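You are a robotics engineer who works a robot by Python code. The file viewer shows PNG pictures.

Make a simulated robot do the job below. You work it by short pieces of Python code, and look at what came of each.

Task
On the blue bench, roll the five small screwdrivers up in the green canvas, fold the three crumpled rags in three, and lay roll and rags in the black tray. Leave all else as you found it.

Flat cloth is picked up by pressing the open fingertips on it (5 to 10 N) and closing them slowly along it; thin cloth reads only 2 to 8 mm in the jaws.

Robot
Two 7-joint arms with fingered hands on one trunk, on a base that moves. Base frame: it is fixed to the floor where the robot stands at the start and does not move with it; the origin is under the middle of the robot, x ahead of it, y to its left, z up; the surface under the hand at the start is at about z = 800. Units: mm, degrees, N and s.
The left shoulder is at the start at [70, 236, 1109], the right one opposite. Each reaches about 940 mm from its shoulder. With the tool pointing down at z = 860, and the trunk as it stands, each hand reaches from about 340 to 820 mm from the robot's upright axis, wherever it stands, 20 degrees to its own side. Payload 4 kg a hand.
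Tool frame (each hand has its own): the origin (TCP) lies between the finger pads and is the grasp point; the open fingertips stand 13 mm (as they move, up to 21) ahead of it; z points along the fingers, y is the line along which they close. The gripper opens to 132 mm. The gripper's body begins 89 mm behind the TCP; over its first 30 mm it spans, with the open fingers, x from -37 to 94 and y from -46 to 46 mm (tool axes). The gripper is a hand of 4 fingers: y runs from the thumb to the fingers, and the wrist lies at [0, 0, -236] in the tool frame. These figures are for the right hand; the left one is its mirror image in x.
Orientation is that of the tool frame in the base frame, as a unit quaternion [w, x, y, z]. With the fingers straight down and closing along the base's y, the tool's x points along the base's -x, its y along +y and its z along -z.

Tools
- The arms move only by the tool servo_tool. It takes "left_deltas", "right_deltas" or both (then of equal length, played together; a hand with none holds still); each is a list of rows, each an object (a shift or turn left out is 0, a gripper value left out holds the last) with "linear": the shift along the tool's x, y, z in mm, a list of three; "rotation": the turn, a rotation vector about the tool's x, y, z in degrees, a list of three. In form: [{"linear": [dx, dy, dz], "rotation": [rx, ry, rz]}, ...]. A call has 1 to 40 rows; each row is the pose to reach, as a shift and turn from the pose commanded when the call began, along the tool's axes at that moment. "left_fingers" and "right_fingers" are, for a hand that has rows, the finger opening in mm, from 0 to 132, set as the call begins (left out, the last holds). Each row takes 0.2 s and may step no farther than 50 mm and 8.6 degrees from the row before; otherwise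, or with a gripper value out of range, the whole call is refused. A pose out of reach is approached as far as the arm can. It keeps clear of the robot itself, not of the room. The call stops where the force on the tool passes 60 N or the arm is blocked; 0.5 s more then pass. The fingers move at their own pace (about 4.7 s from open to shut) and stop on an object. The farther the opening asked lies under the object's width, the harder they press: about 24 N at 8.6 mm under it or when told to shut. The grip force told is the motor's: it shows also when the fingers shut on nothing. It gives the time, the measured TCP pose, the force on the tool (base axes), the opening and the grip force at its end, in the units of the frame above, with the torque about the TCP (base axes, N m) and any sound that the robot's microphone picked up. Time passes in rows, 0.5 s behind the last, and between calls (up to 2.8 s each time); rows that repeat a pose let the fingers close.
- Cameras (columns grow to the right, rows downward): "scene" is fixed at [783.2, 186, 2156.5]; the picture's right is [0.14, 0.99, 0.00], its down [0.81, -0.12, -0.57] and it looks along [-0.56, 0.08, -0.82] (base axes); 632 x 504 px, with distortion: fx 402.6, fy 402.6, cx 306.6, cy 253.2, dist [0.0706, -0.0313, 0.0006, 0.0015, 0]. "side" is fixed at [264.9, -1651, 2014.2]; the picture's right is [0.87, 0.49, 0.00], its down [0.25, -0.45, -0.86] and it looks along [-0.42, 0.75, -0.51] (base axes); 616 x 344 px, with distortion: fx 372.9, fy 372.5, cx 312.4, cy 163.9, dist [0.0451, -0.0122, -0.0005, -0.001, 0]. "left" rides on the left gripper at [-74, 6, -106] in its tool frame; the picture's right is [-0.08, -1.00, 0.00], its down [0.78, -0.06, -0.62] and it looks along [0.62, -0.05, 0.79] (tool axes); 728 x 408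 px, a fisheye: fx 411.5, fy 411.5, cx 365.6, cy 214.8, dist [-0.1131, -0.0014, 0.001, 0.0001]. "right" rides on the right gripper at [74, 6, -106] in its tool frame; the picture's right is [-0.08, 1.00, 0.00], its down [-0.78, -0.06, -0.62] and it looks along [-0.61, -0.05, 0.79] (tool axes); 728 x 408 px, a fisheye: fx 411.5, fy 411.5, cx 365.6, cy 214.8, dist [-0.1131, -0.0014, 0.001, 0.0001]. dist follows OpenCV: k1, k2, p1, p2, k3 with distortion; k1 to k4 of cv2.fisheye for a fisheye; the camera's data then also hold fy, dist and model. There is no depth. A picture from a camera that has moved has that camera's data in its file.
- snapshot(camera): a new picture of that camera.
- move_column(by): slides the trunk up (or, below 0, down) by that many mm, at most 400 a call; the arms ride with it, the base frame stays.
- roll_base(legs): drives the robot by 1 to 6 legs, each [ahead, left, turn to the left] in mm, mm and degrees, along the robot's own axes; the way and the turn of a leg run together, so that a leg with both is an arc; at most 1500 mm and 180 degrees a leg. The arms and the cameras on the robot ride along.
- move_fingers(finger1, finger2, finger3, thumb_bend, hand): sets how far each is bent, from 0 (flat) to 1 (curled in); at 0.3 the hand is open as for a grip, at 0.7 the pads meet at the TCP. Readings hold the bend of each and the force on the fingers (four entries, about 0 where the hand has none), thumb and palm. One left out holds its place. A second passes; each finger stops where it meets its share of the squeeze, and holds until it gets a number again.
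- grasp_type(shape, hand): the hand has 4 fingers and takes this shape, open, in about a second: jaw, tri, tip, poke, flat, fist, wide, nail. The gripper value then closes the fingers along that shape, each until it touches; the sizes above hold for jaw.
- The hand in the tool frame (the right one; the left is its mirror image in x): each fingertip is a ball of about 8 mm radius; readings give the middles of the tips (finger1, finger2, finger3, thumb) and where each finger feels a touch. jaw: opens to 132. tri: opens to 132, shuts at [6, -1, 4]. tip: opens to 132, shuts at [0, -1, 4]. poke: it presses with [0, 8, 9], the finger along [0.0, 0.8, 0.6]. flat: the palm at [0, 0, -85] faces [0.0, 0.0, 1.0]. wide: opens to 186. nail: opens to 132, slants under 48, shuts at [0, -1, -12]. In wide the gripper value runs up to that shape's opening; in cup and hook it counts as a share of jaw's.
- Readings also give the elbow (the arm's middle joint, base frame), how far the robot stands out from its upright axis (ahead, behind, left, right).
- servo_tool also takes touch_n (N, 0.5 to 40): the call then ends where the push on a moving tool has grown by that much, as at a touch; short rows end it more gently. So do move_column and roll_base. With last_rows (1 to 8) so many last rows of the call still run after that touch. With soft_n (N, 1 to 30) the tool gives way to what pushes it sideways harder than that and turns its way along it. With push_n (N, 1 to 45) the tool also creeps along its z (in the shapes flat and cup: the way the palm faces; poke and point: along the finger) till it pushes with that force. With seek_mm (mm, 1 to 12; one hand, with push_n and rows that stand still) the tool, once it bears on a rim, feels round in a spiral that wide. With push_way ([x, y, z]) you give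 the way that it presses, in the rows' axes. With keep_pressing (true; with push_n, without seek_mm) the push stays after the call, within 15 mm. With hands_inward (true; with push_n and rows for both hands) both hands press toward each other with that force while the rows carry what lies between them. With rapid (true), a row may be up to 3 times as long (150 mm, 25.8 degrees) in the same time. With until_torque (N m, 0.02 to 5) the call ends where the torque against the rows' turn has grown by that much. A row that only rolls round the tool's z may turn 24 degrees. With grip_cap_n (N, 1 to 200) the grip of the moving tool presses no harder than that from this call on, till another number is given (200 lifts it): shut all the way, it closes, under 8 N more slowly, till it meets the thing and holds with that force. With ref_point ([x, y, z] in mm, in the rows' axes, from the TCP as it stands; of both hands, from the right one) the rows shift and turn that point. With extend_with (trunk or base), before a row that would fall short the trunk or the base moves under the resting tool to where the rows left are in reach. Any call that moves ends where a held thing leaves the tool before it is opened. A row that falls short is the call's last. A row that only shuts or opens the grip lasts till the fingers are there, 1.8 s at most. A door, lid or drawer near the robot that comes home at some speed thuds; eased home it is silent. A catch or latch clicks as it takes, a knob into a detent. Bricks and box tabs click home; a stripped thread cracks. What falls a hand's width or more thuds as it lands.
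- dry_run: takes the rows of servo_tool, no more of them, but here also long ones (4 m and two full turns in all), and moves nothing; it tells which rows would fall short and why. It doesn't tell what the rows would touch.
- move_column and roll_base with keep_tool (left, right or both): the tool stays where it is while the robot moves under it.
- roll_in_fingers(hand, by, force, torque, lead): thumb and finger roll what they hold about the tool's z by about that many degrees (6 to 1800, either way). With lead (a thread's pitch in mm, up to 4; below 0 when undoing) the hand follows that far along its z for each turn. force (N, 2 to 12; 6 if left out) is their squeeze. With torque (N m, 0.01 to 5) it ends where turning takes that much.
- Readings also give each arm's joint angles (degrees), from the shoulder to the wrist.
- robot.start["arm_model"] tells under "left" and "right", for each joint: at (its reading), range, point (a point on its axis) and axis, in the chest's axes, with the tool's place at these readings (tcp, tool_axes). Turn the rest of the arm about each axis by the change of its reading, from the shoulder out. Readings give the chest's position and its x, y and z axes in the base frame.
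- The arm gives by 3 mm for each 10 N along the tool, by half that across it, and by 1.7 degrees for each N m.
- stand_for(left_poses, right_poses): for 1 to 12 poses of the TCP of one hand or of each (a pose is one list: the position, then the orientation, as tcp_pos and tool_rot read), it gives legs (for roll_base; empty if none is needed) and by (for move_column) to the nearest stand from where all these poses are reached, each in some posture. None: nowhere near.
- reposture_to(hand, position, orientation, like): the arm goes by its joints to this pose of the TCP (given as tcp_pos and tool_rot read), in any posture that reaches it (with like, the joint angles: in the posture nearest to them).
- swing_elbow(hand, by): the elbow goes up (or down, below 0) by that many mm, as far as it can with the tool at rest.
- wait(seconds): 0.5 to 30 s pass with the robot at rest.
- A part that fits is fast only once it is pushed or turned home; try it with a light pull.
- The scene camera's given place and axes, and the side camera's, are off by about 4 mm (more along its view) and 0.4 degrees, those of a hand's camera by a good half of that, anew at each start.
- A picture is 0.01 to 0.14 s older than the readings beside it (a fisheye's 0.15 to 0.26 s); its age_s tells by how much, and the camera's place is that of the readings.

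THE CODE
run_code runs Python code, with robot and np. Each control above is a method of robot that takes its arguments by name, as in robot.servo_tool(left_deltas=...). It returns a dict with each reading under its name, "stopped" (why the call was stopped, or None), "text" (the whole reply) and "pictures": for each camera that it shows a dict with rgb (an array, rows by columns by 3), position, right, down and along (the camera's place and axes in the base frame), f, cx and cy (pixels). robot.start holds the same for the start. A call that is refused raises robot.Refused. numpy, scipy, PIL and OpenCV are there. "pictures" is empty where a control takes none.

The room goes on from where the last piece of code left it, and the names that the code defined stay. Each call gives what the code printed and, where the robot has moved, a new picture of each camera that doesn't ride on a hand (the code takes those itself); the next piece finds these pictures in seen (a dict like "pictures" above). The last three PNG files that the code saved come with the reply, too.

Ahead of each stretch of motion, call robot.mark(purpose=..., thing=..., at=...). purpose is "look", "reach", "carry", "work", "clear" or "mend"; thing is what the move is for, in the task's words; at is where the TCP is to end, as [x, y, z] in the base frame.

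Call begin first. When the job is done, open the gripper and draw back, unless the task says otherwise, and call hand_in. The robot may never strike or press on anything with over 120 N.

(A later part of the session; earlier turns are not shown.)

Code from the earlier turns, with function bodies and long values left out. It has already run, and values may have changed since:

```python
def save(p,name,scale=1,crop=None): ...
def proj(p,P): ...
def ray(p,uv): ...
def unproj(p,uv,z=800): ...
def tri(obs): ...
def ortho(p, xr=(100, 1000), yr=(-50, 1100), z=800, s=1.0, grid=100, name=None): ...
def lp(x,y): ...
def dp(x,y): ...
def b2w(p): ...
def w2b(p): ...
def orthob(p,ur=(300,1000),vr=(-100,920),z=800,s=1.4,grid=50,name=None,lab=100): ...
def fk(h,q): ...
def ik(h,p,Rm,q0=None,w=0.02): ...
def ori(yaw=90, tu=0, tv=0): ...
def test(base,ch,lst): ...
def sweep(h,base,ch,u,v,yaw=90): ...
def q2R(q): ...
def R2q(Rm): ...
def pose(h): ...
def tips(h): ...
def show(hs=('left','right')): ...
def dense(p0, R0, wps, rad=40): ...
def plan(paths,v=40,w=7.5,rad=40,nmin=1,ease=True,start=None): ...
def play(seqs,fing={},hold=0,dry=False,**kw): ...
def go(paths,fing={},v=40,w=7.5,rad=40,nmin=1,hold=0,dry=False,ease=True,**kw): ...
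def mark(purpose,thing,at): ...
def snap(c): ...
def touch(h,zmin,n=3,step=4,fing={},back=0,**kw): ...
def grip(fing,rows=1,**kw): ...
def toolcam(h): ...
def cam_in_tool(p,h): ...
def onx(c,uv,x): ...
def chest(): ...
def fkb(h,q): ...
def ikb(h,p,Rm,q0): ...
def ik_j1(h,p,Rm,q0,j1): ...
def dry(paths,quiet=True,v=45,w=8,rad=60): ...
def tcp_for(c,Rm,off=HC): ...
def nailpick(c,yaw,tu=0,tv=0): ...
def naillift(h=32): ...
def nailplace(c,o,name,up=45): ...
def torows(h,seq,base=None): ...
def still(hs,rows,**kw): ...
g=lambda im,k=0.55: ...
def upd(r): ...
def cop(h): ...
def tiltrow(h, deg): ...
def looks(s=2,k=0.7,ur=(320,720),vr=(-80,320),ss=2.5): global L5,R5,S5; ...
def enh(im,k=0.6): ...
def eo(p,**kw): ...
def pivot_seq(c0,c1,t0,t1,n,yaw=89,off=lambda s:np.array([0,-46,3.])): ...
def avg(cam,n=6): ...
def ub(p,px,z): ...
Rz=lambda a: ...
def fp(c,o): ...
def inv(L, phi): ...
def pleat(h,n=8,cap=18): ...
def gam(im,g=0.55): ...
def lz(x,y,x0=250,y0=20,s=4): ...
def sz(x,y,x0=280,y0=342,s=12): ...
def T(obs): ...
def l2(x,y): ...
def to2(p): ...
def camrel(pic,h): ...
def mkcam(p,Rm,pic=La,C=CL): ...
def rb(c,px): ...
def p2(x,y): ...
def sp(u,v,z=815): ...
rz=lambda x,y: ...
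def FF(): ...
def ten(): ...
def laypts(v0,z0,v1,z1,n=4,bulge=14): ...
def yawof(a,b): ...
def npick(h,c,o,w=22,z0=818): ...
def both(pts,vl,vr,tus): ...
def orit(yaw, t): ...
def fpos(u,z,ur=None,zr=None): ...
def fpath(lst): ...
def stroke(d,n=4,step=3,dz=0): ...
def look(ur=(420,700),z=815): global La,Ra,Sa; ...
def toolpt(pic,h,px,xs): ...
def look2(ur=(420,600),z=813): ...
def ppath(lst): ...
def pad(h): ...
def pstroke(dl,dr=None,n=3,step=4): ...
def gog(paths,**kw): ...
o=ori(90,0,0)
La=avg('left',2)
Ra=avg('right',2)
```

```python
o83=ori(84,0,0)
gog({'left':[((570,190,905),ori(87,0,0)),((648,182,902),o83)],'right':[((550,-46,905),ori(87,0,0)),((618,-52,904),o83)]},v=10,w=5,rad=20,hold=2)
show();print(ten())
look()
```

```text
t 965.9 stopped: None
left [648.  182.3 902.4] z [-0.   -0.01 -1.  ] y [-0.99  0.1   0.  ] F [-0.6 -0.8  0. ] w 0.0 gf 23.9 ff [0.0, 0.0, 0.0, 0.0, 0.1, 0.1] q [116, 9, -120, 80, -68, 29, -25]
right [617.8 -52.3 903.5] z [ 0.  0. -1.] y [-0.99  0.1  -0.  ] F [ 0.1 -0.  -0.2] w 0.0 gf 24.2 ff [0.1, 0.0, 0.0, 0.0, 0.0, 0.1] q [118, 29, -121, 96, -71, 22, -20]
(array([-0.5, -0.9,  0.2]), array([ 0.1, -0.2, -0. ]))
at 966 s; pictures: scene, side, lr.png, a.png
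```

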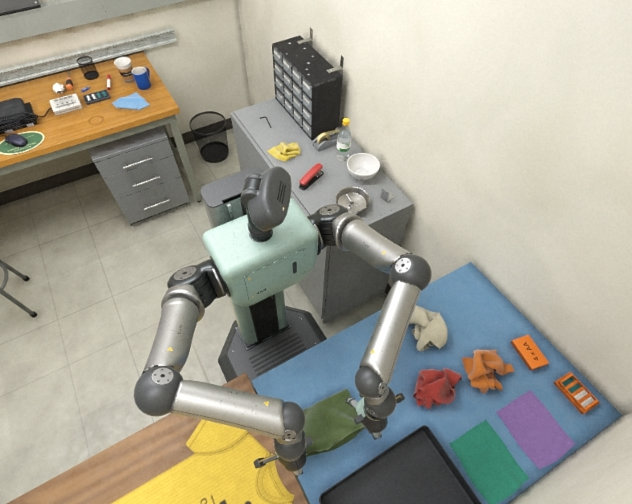

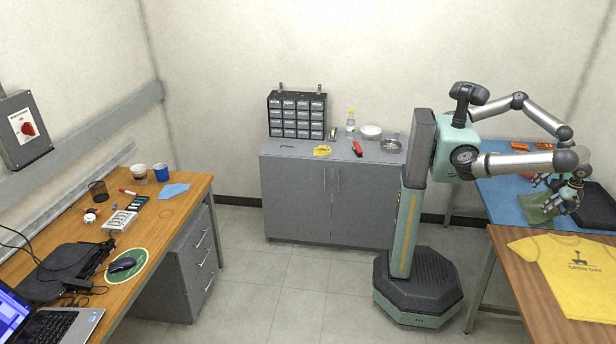

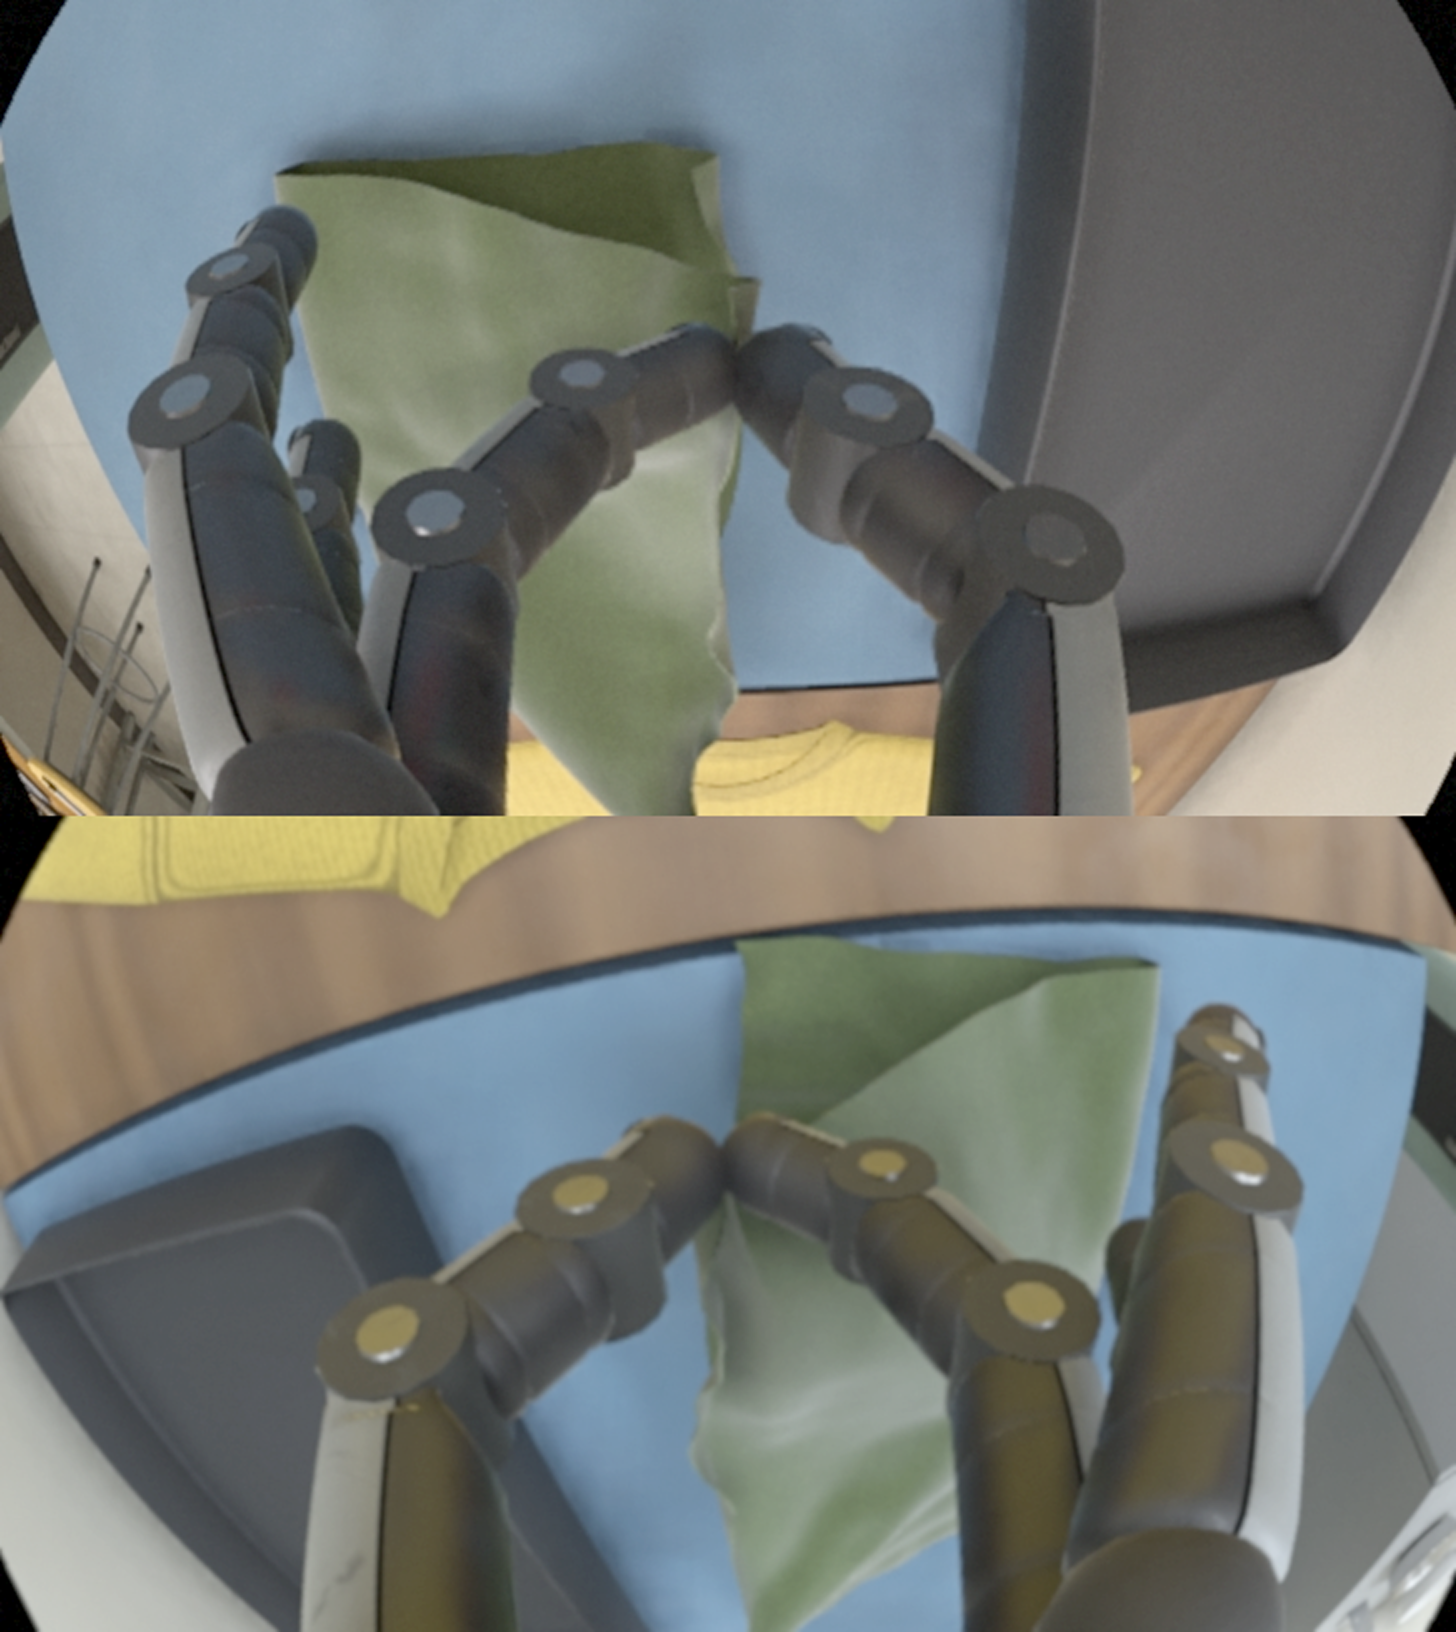

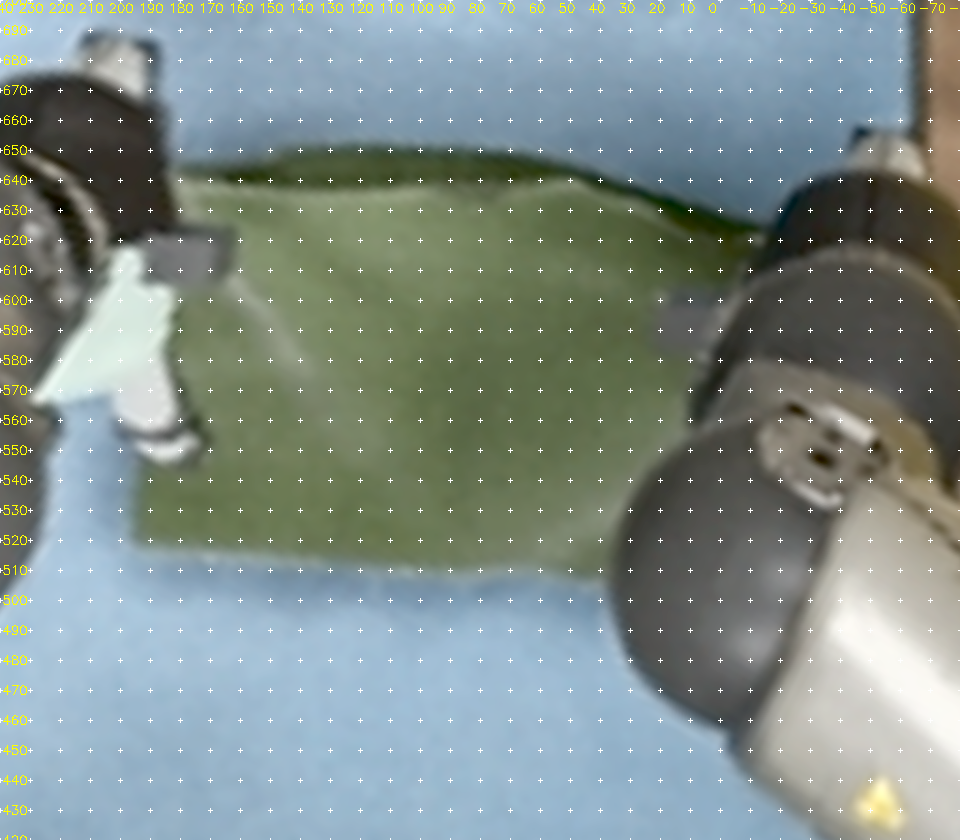

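```python
P={'left':[((580,188,935),o83),((505,194,942),o83),((435,200,898),o83),((388,204,842),o83),((372,205,818),o83)],
   'right':[((552,-46,937),o83),((480,-41,944),o83),((415,-35,898),ori(84,-7,0)),((375,-31,844),ori(84,-10,0)),((362,-30,821),ori(84,-10,0))]}
gog(P,v=18,w=5,rad=25,hold=2)
show();print(ten())
look(ur=(340,700))
```

```text
t 970.8 stopped: None
left [372.4 204.9 816.5] z [ 0.01  0.   -1.  ] y [-0.99  0.1  -0.01] F [-0.3 -0.6  0.6] w 0.0 gf 23.9 ff [0.1, 0.0, 0.1, 0.1, 0.1, 0.0] q [110, 18, -114, 138, -65, 0, 20]
right [362.1 -29.2 821.2] z [-0.18  0.   -0.98] y [-0.98  0.11  0.18] F [ 0.3 -0.3  0.3] w 0.0 gf 23.9 ff [0.0, 0.0, 0.0, 0.1, 0.0, 0.0] q [112, 37, -119, 139, -65, 10, 14]
(array([-0.2, -0.8,  0.2]), array([-0.8, -0.1, -0. ]))
at 971 s; pictures: scene, side, lr.png, a.png
```

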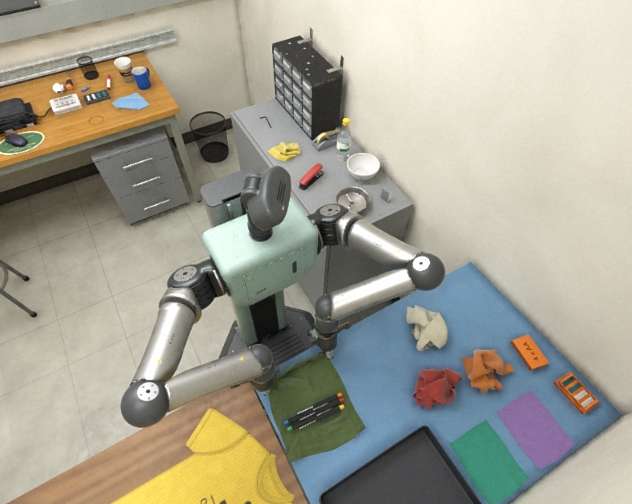

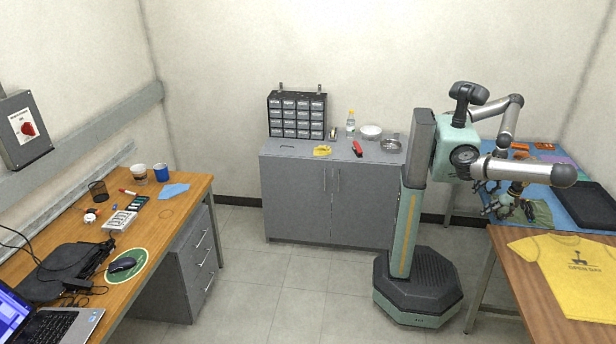

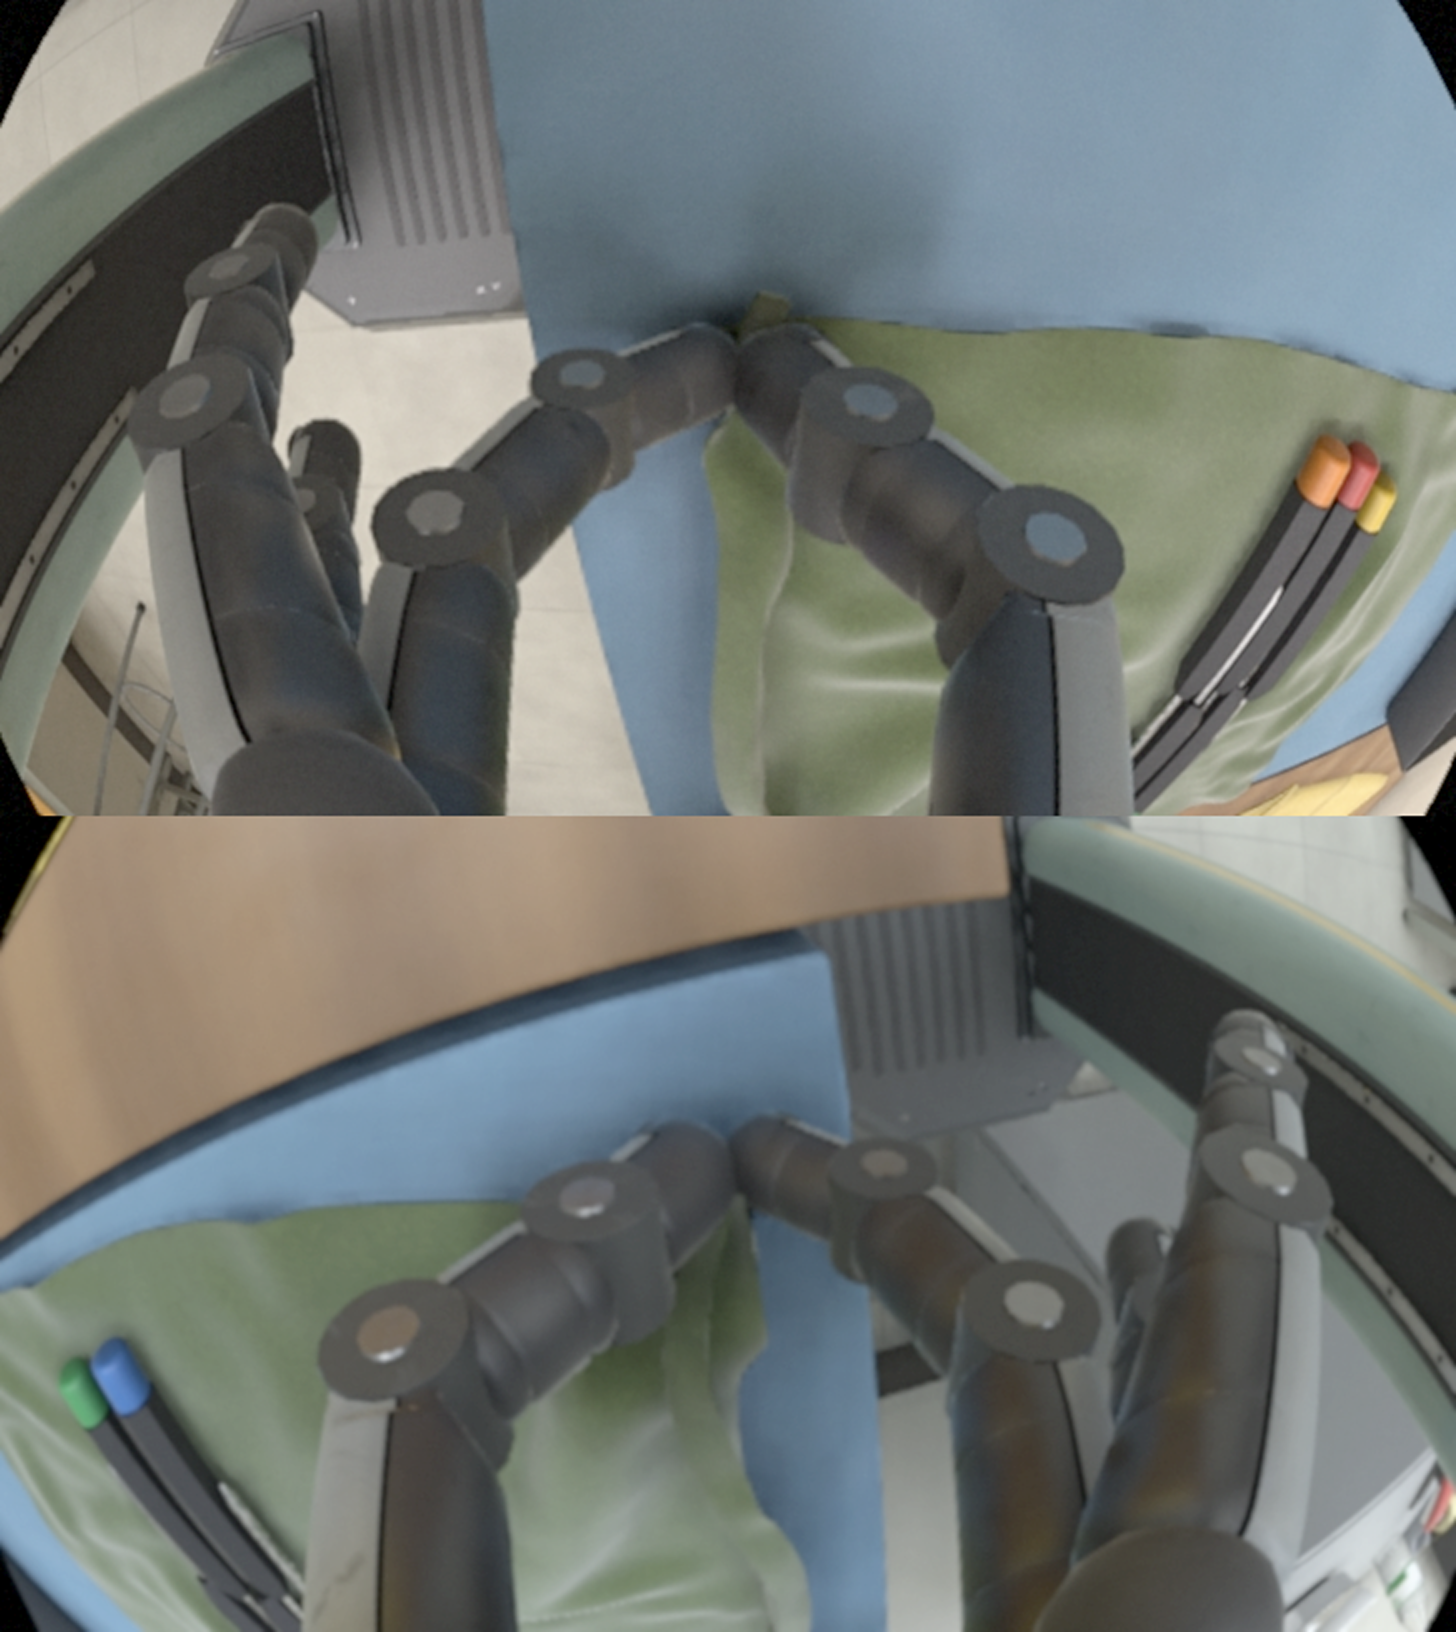

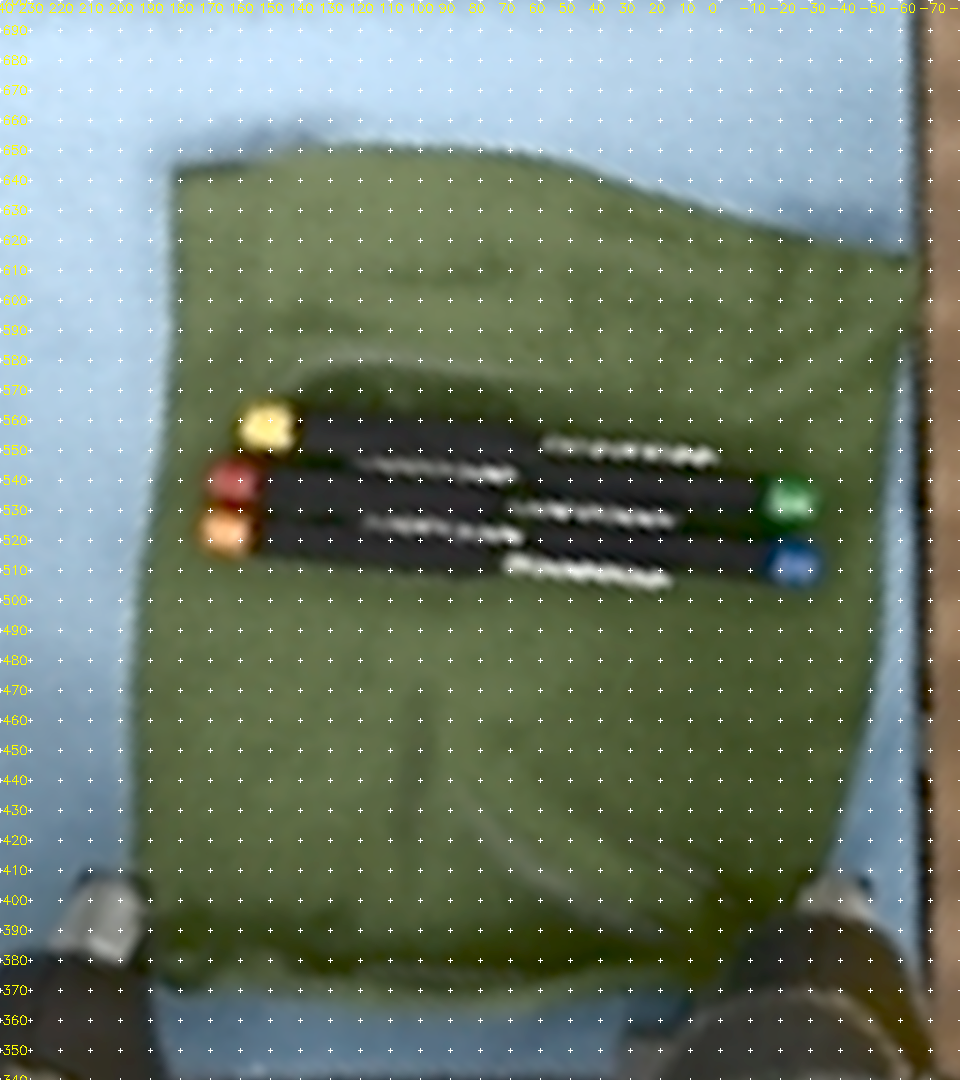

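```python
mark('clear','green canvas',(636,178,850))
grip({'left':20,'right':20},rows=2)
oFL=ori(60,0,0); oFR=ori(108,0,0)
mark('reach','green canvas: its far corners',(636,178,816))
P={'left':[((372,205,848),o83),((500,195,880),ori(72,0,0)),((634,178,850),oFL)],'right':[((364,-30,850),ori(84,-12,0)),((490,-42,882),ori(96,-4,0)),((606,-50,852),oFR)]}
gog(P,fing={'left':32,'right':32},v=24,w=6,rad=25,hold=2)
show()
look(ur=(340,700))
save(np.hstack([gam(eo(La,ur=(540,700),vr=(90,240),z=804,s=4,grid=10),0.7),gam(eo(Ra,ur=(540,700),vr=(-100,50),z=804,s=4,grid=10),0.7)]),'c.png')
```

```text
t 975.5 stopped: None
left [634.3 177.5 849.7] z [-0. -0. -1.] y [-0.87  0.5  -0.  ] F [ 0.3 -1.3  0.5] w 30.0 gf 0.1 ff [0.1, 0.0, 0.0, 0.0, 0.0, 0.1] q [112, 8, -123, 84, -62, 24, -44]
right [605.9 -49.8 852.5] z [ 0. -0. -1.] y [-0.95 -0.31 -0.  ] F [ 0.3 -0.6  0. ] w 30.4 gf 0.0 ff [0.0, 0.1, 0.0, 0.1, 0.0, 0.0] q [115, 29, -124, 100, -65, 18, -40]
at 976 s; pictures: scene, side, lr.png, a.png, c.png
```

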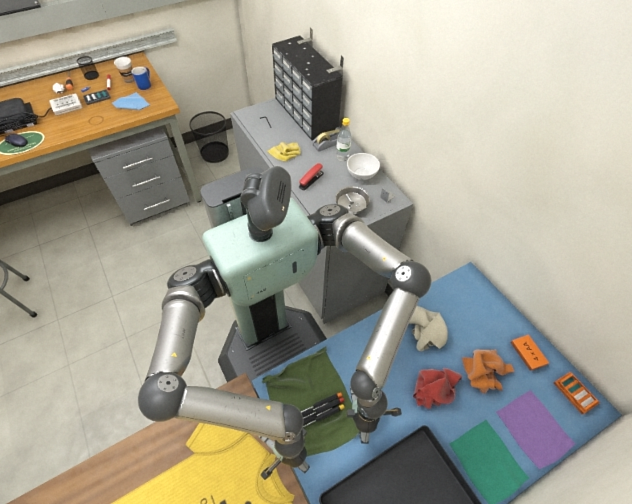

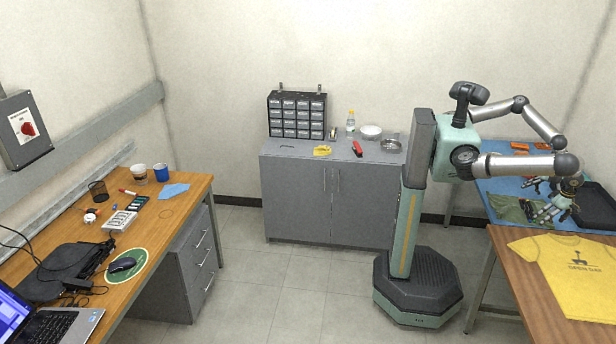

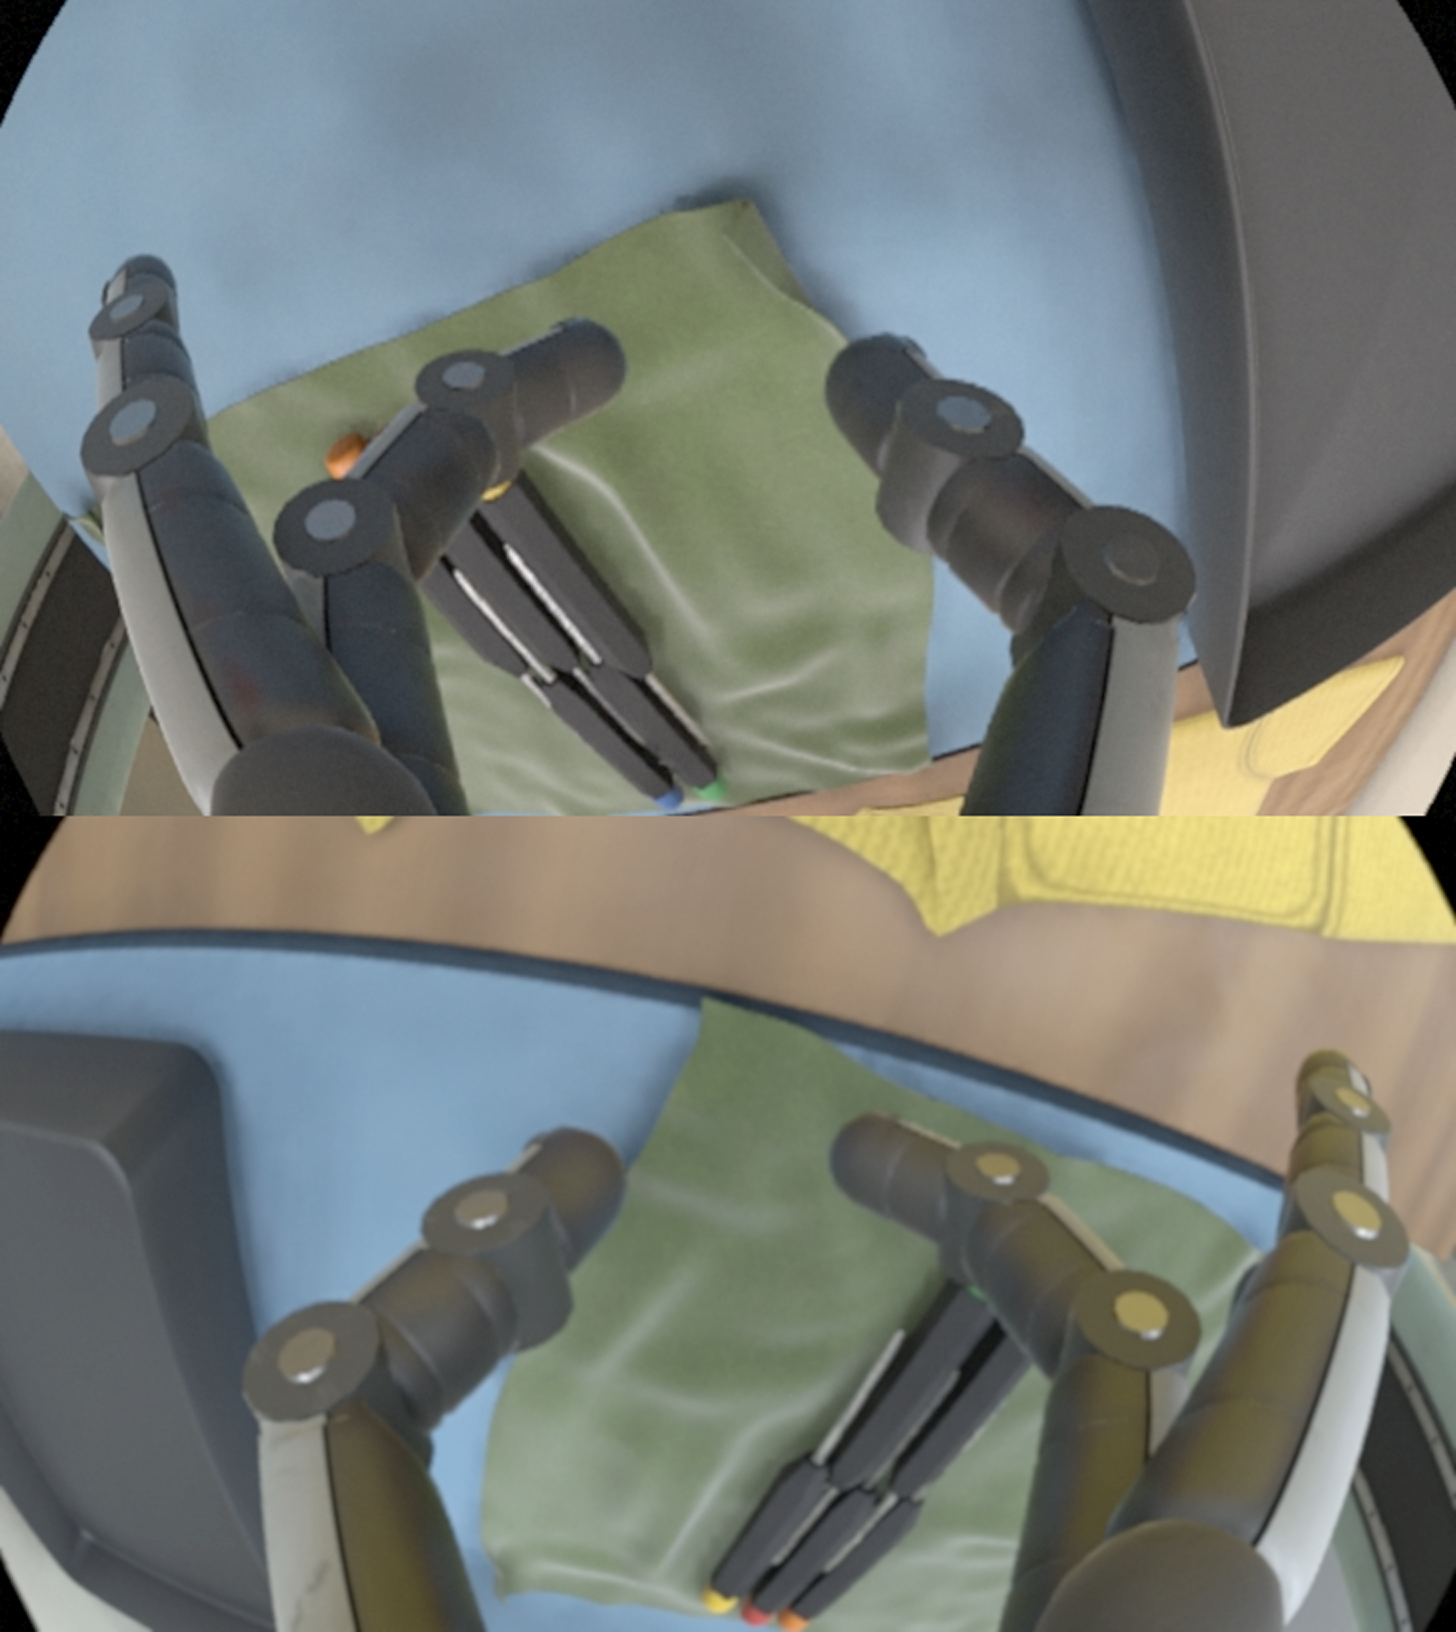

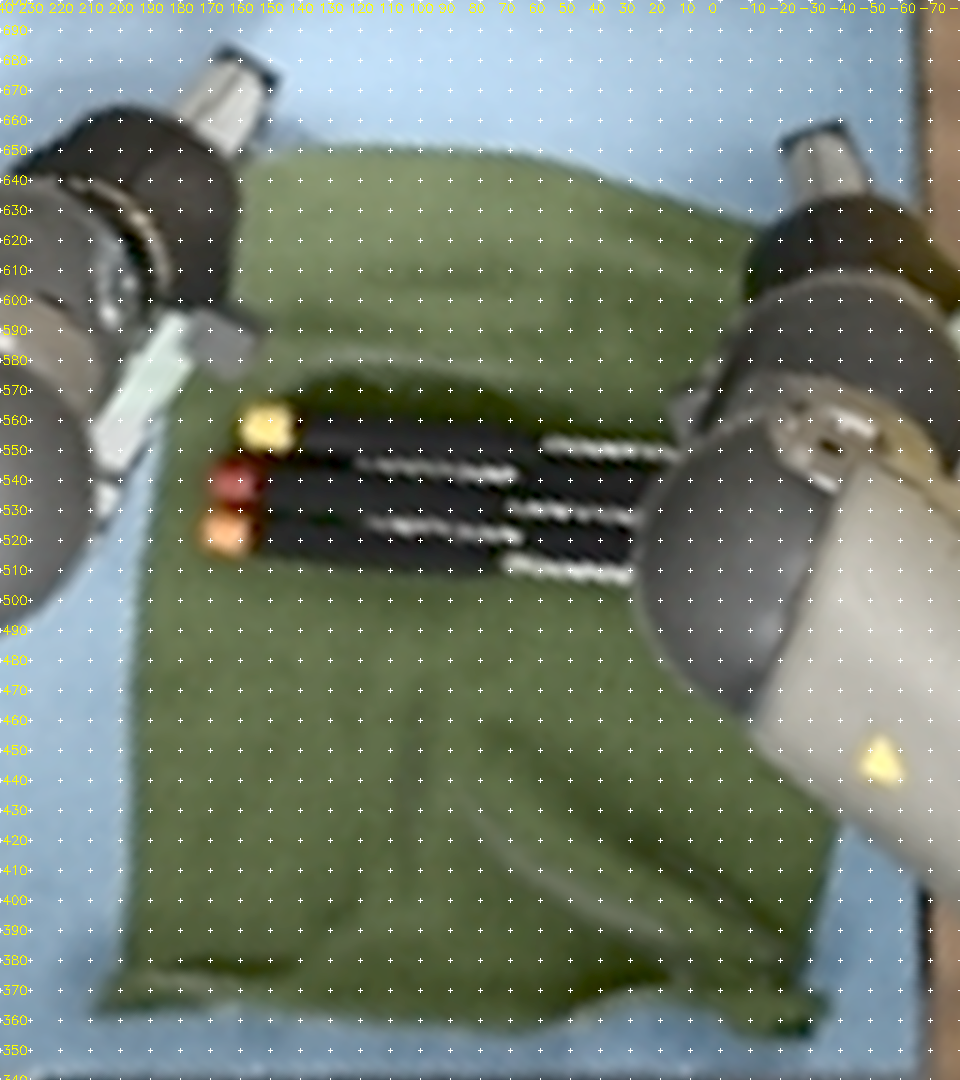

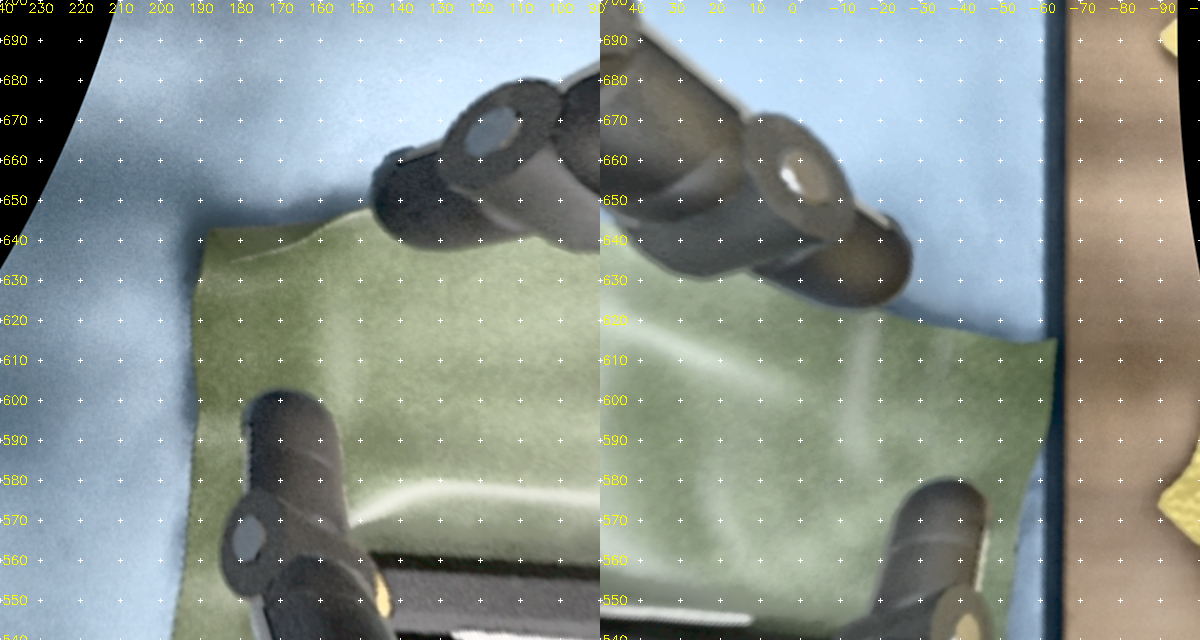

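```python
gog({'left':[((635,177,818),oFL)],'right':[((606,-47,820),oFR)]},v=10,w=5,rad=5)
still(['left','right'],4,push_n=5)
show()
grip({'left':0,'right':0},rows=3,push_n=4,grip_cap_n=24)
show()
snap('left');La=avg('left',2);Ra=avg('right',2)
save(np.vstack([gam(La['rgb'],0.65),gam(Ra['rgb'],0.65)]),'lr.png',2)
```

```text
t 978.3 stopped: None
left [635.  177.4 814.6] z [ 0.    0.01 -1.  ] y [-0.86  0.5   0.  ] F [-0.5 -0.7  6.5] w 31.2 gf 0.0 ff [0.0, 0.1, 0.1, 0.0, 2.5, 0.0] q [108, 7, -124, 82, -61, 22, -45]
right [606.3 -46.5 818.4] z [-0.  0. -1.] y [-0.95 -0.31  0.  ] F [-0.5 -0.9  4.6] w 31.5 gf 0.1 ff [0.0, 0.1, 0.0, 0.0, 2.2, 0.0] q [111, 28, -125, 98, -63, 15, -40]
t 981.8 stopped: None
left [635.3 177.5 813.2] z [ 0.    0.01 -1.  ] y [-0.86  0.5   0.  ] F [-0.4 -0.9  4.9] w 6.5 gf 23.8 ff [0.0, 0.0, 0.1, 0.0, 4.0, 0.0] q [108, 7, -124, 82, -61, 22, -45]
right [606.4 -46.4 816.9] z [-0.  0. -1.] y [-0.95 -0.31 -0.  ] F [ 0.3 -0.1  4.4] w 6.1 gf 24.1 ff [0.0, 0.0, 0.1, 0.0, 4.4, 0.1] q [111, 28, -125, 98, -63, 15, -40]
at 982 s; pictures: scene, side, lr.png
```

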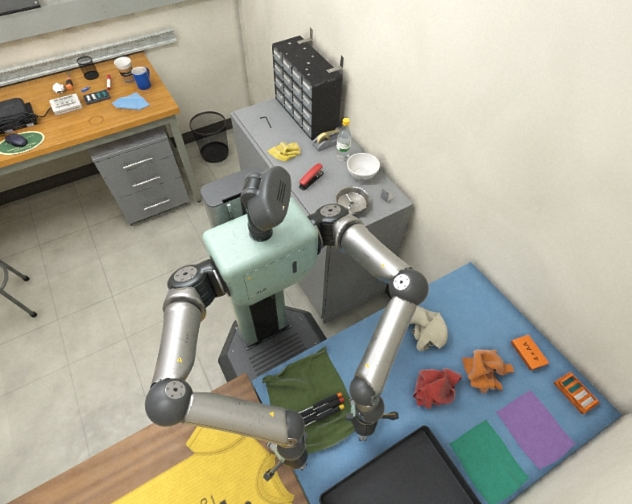

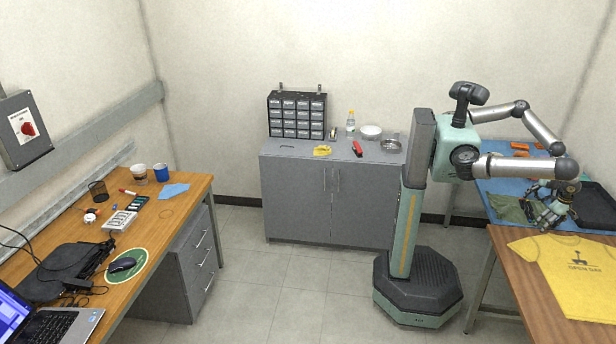

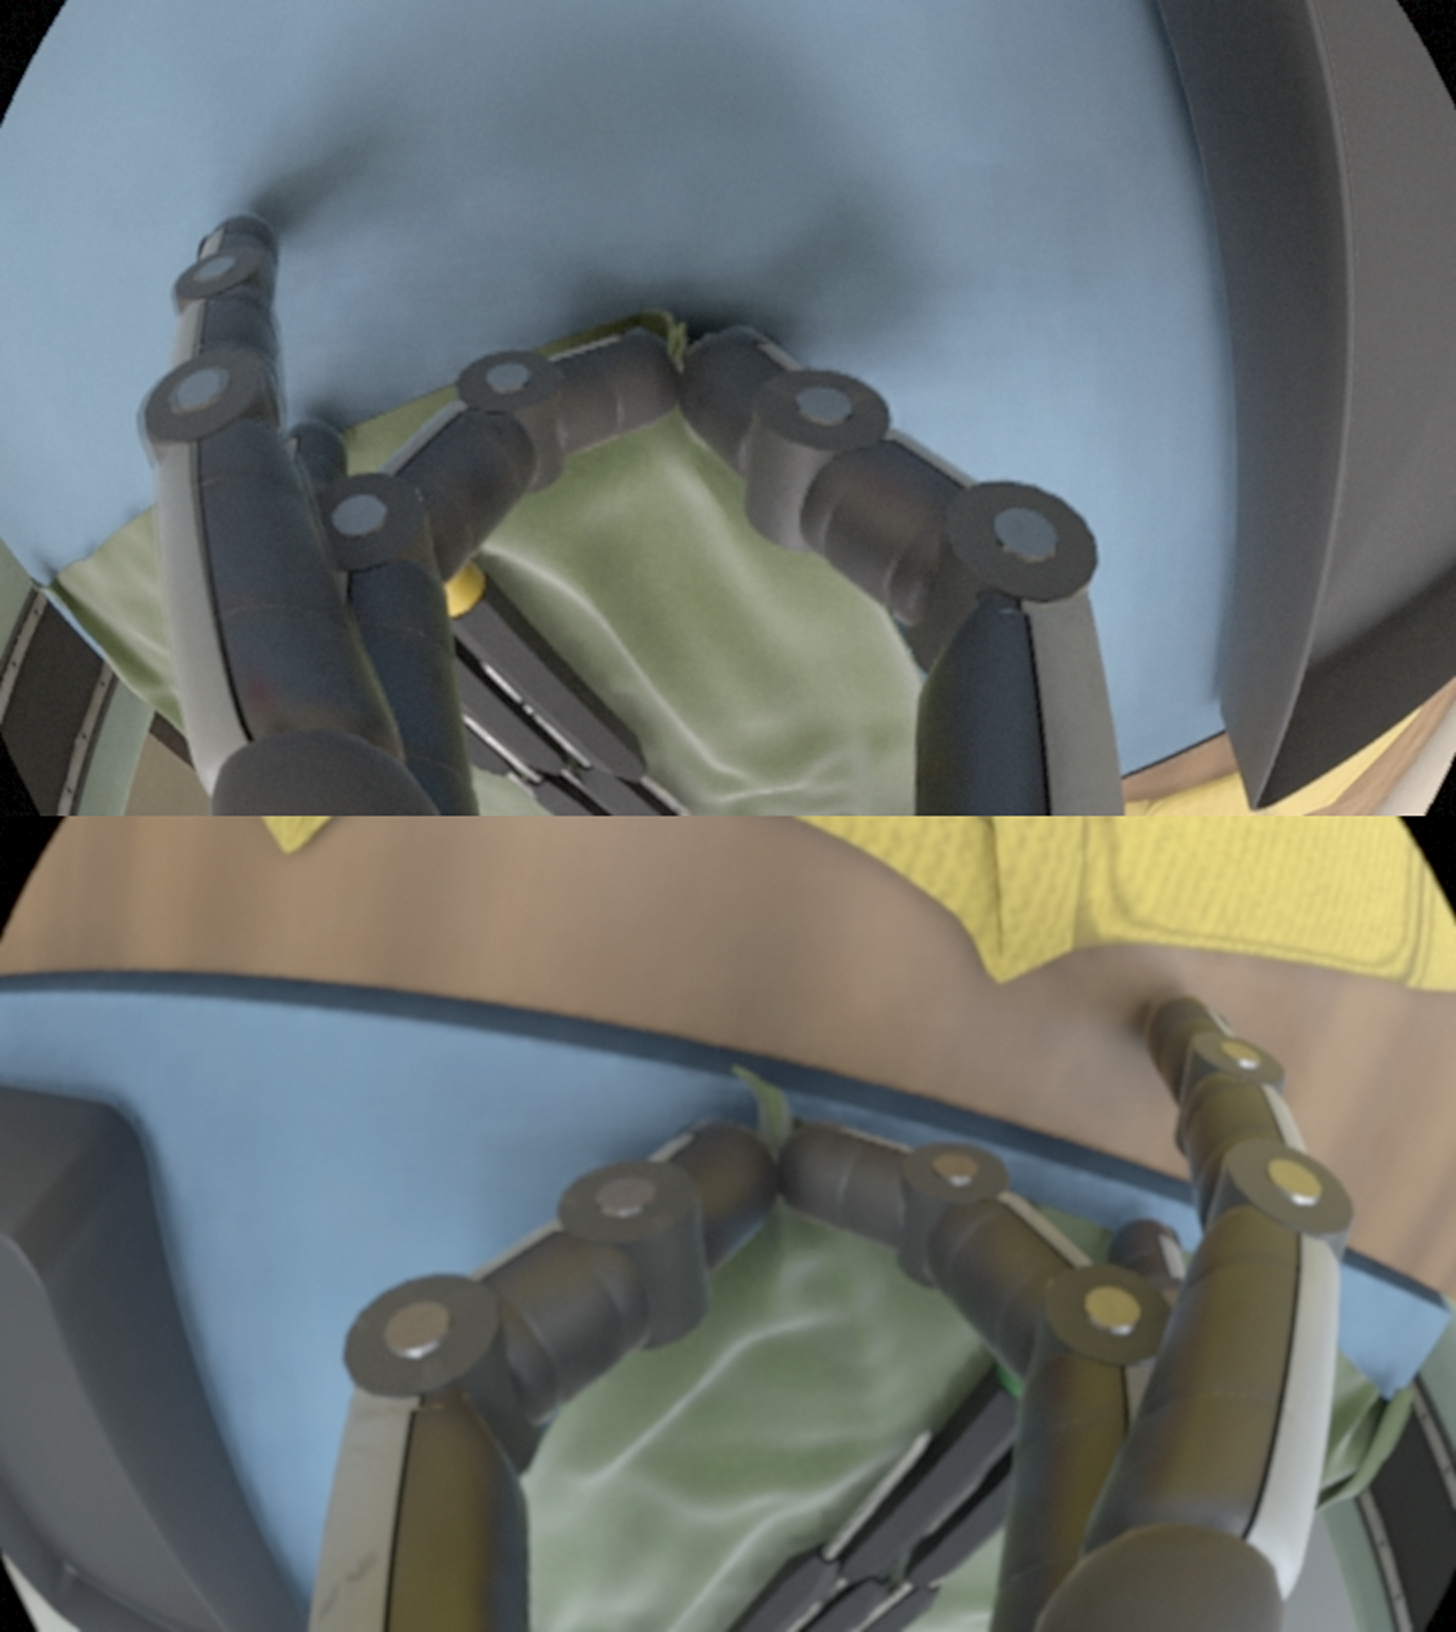

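```python
mark('work','roll the screwdrivers up in the canvas: inner turn',(508,182,832))
P={'left':[((623,178,849),oFL),((597,179,875),oFL),((565,180,881),oFL),((531,181,865),oFL),((510,182,836),oFL)],
   'right':[((596,-45,847),oFR),((576,-44,867),oFR),((551,-43,872),oFR),((520,-42,858),oFR),((501,-42,835),oFR)]}
gog(P,v=10,w=5,rad=10,hold=2)
show();print(ten())
look(ur=(340,700))
```

```text
t 987.0 stopped: None
left [509.4 182.4 835.1] z [-0. -0. -1.] y [-0.86  0.5   0.  ] F [ 0.2 -1.1  0.8] w 6.1 gf 24.0 ff [0.1, 0.0, 0.0, 0.1, 0.0, 0.0] q [113, 16, -117, 112, -63, 13, -26]
right [499.9 -42.4 833.2] z [-0.01 -0.01 -1.  ] y [-0.95 -0.31  0.01] F [ 0.4 -0.1  0.1] w 6.1 gf 24.4 ff [0.0, 0.0, 0.0, 0.0, 0.1, 0.1] q [115, 35, -122, 122, -66, 9, -26]
(array([ 0.3, -1.3,  0.7]), array([ 0.4, -0.1, -0. ]))
at 988 s; pictures: scene, side, lr.png, a.png
```

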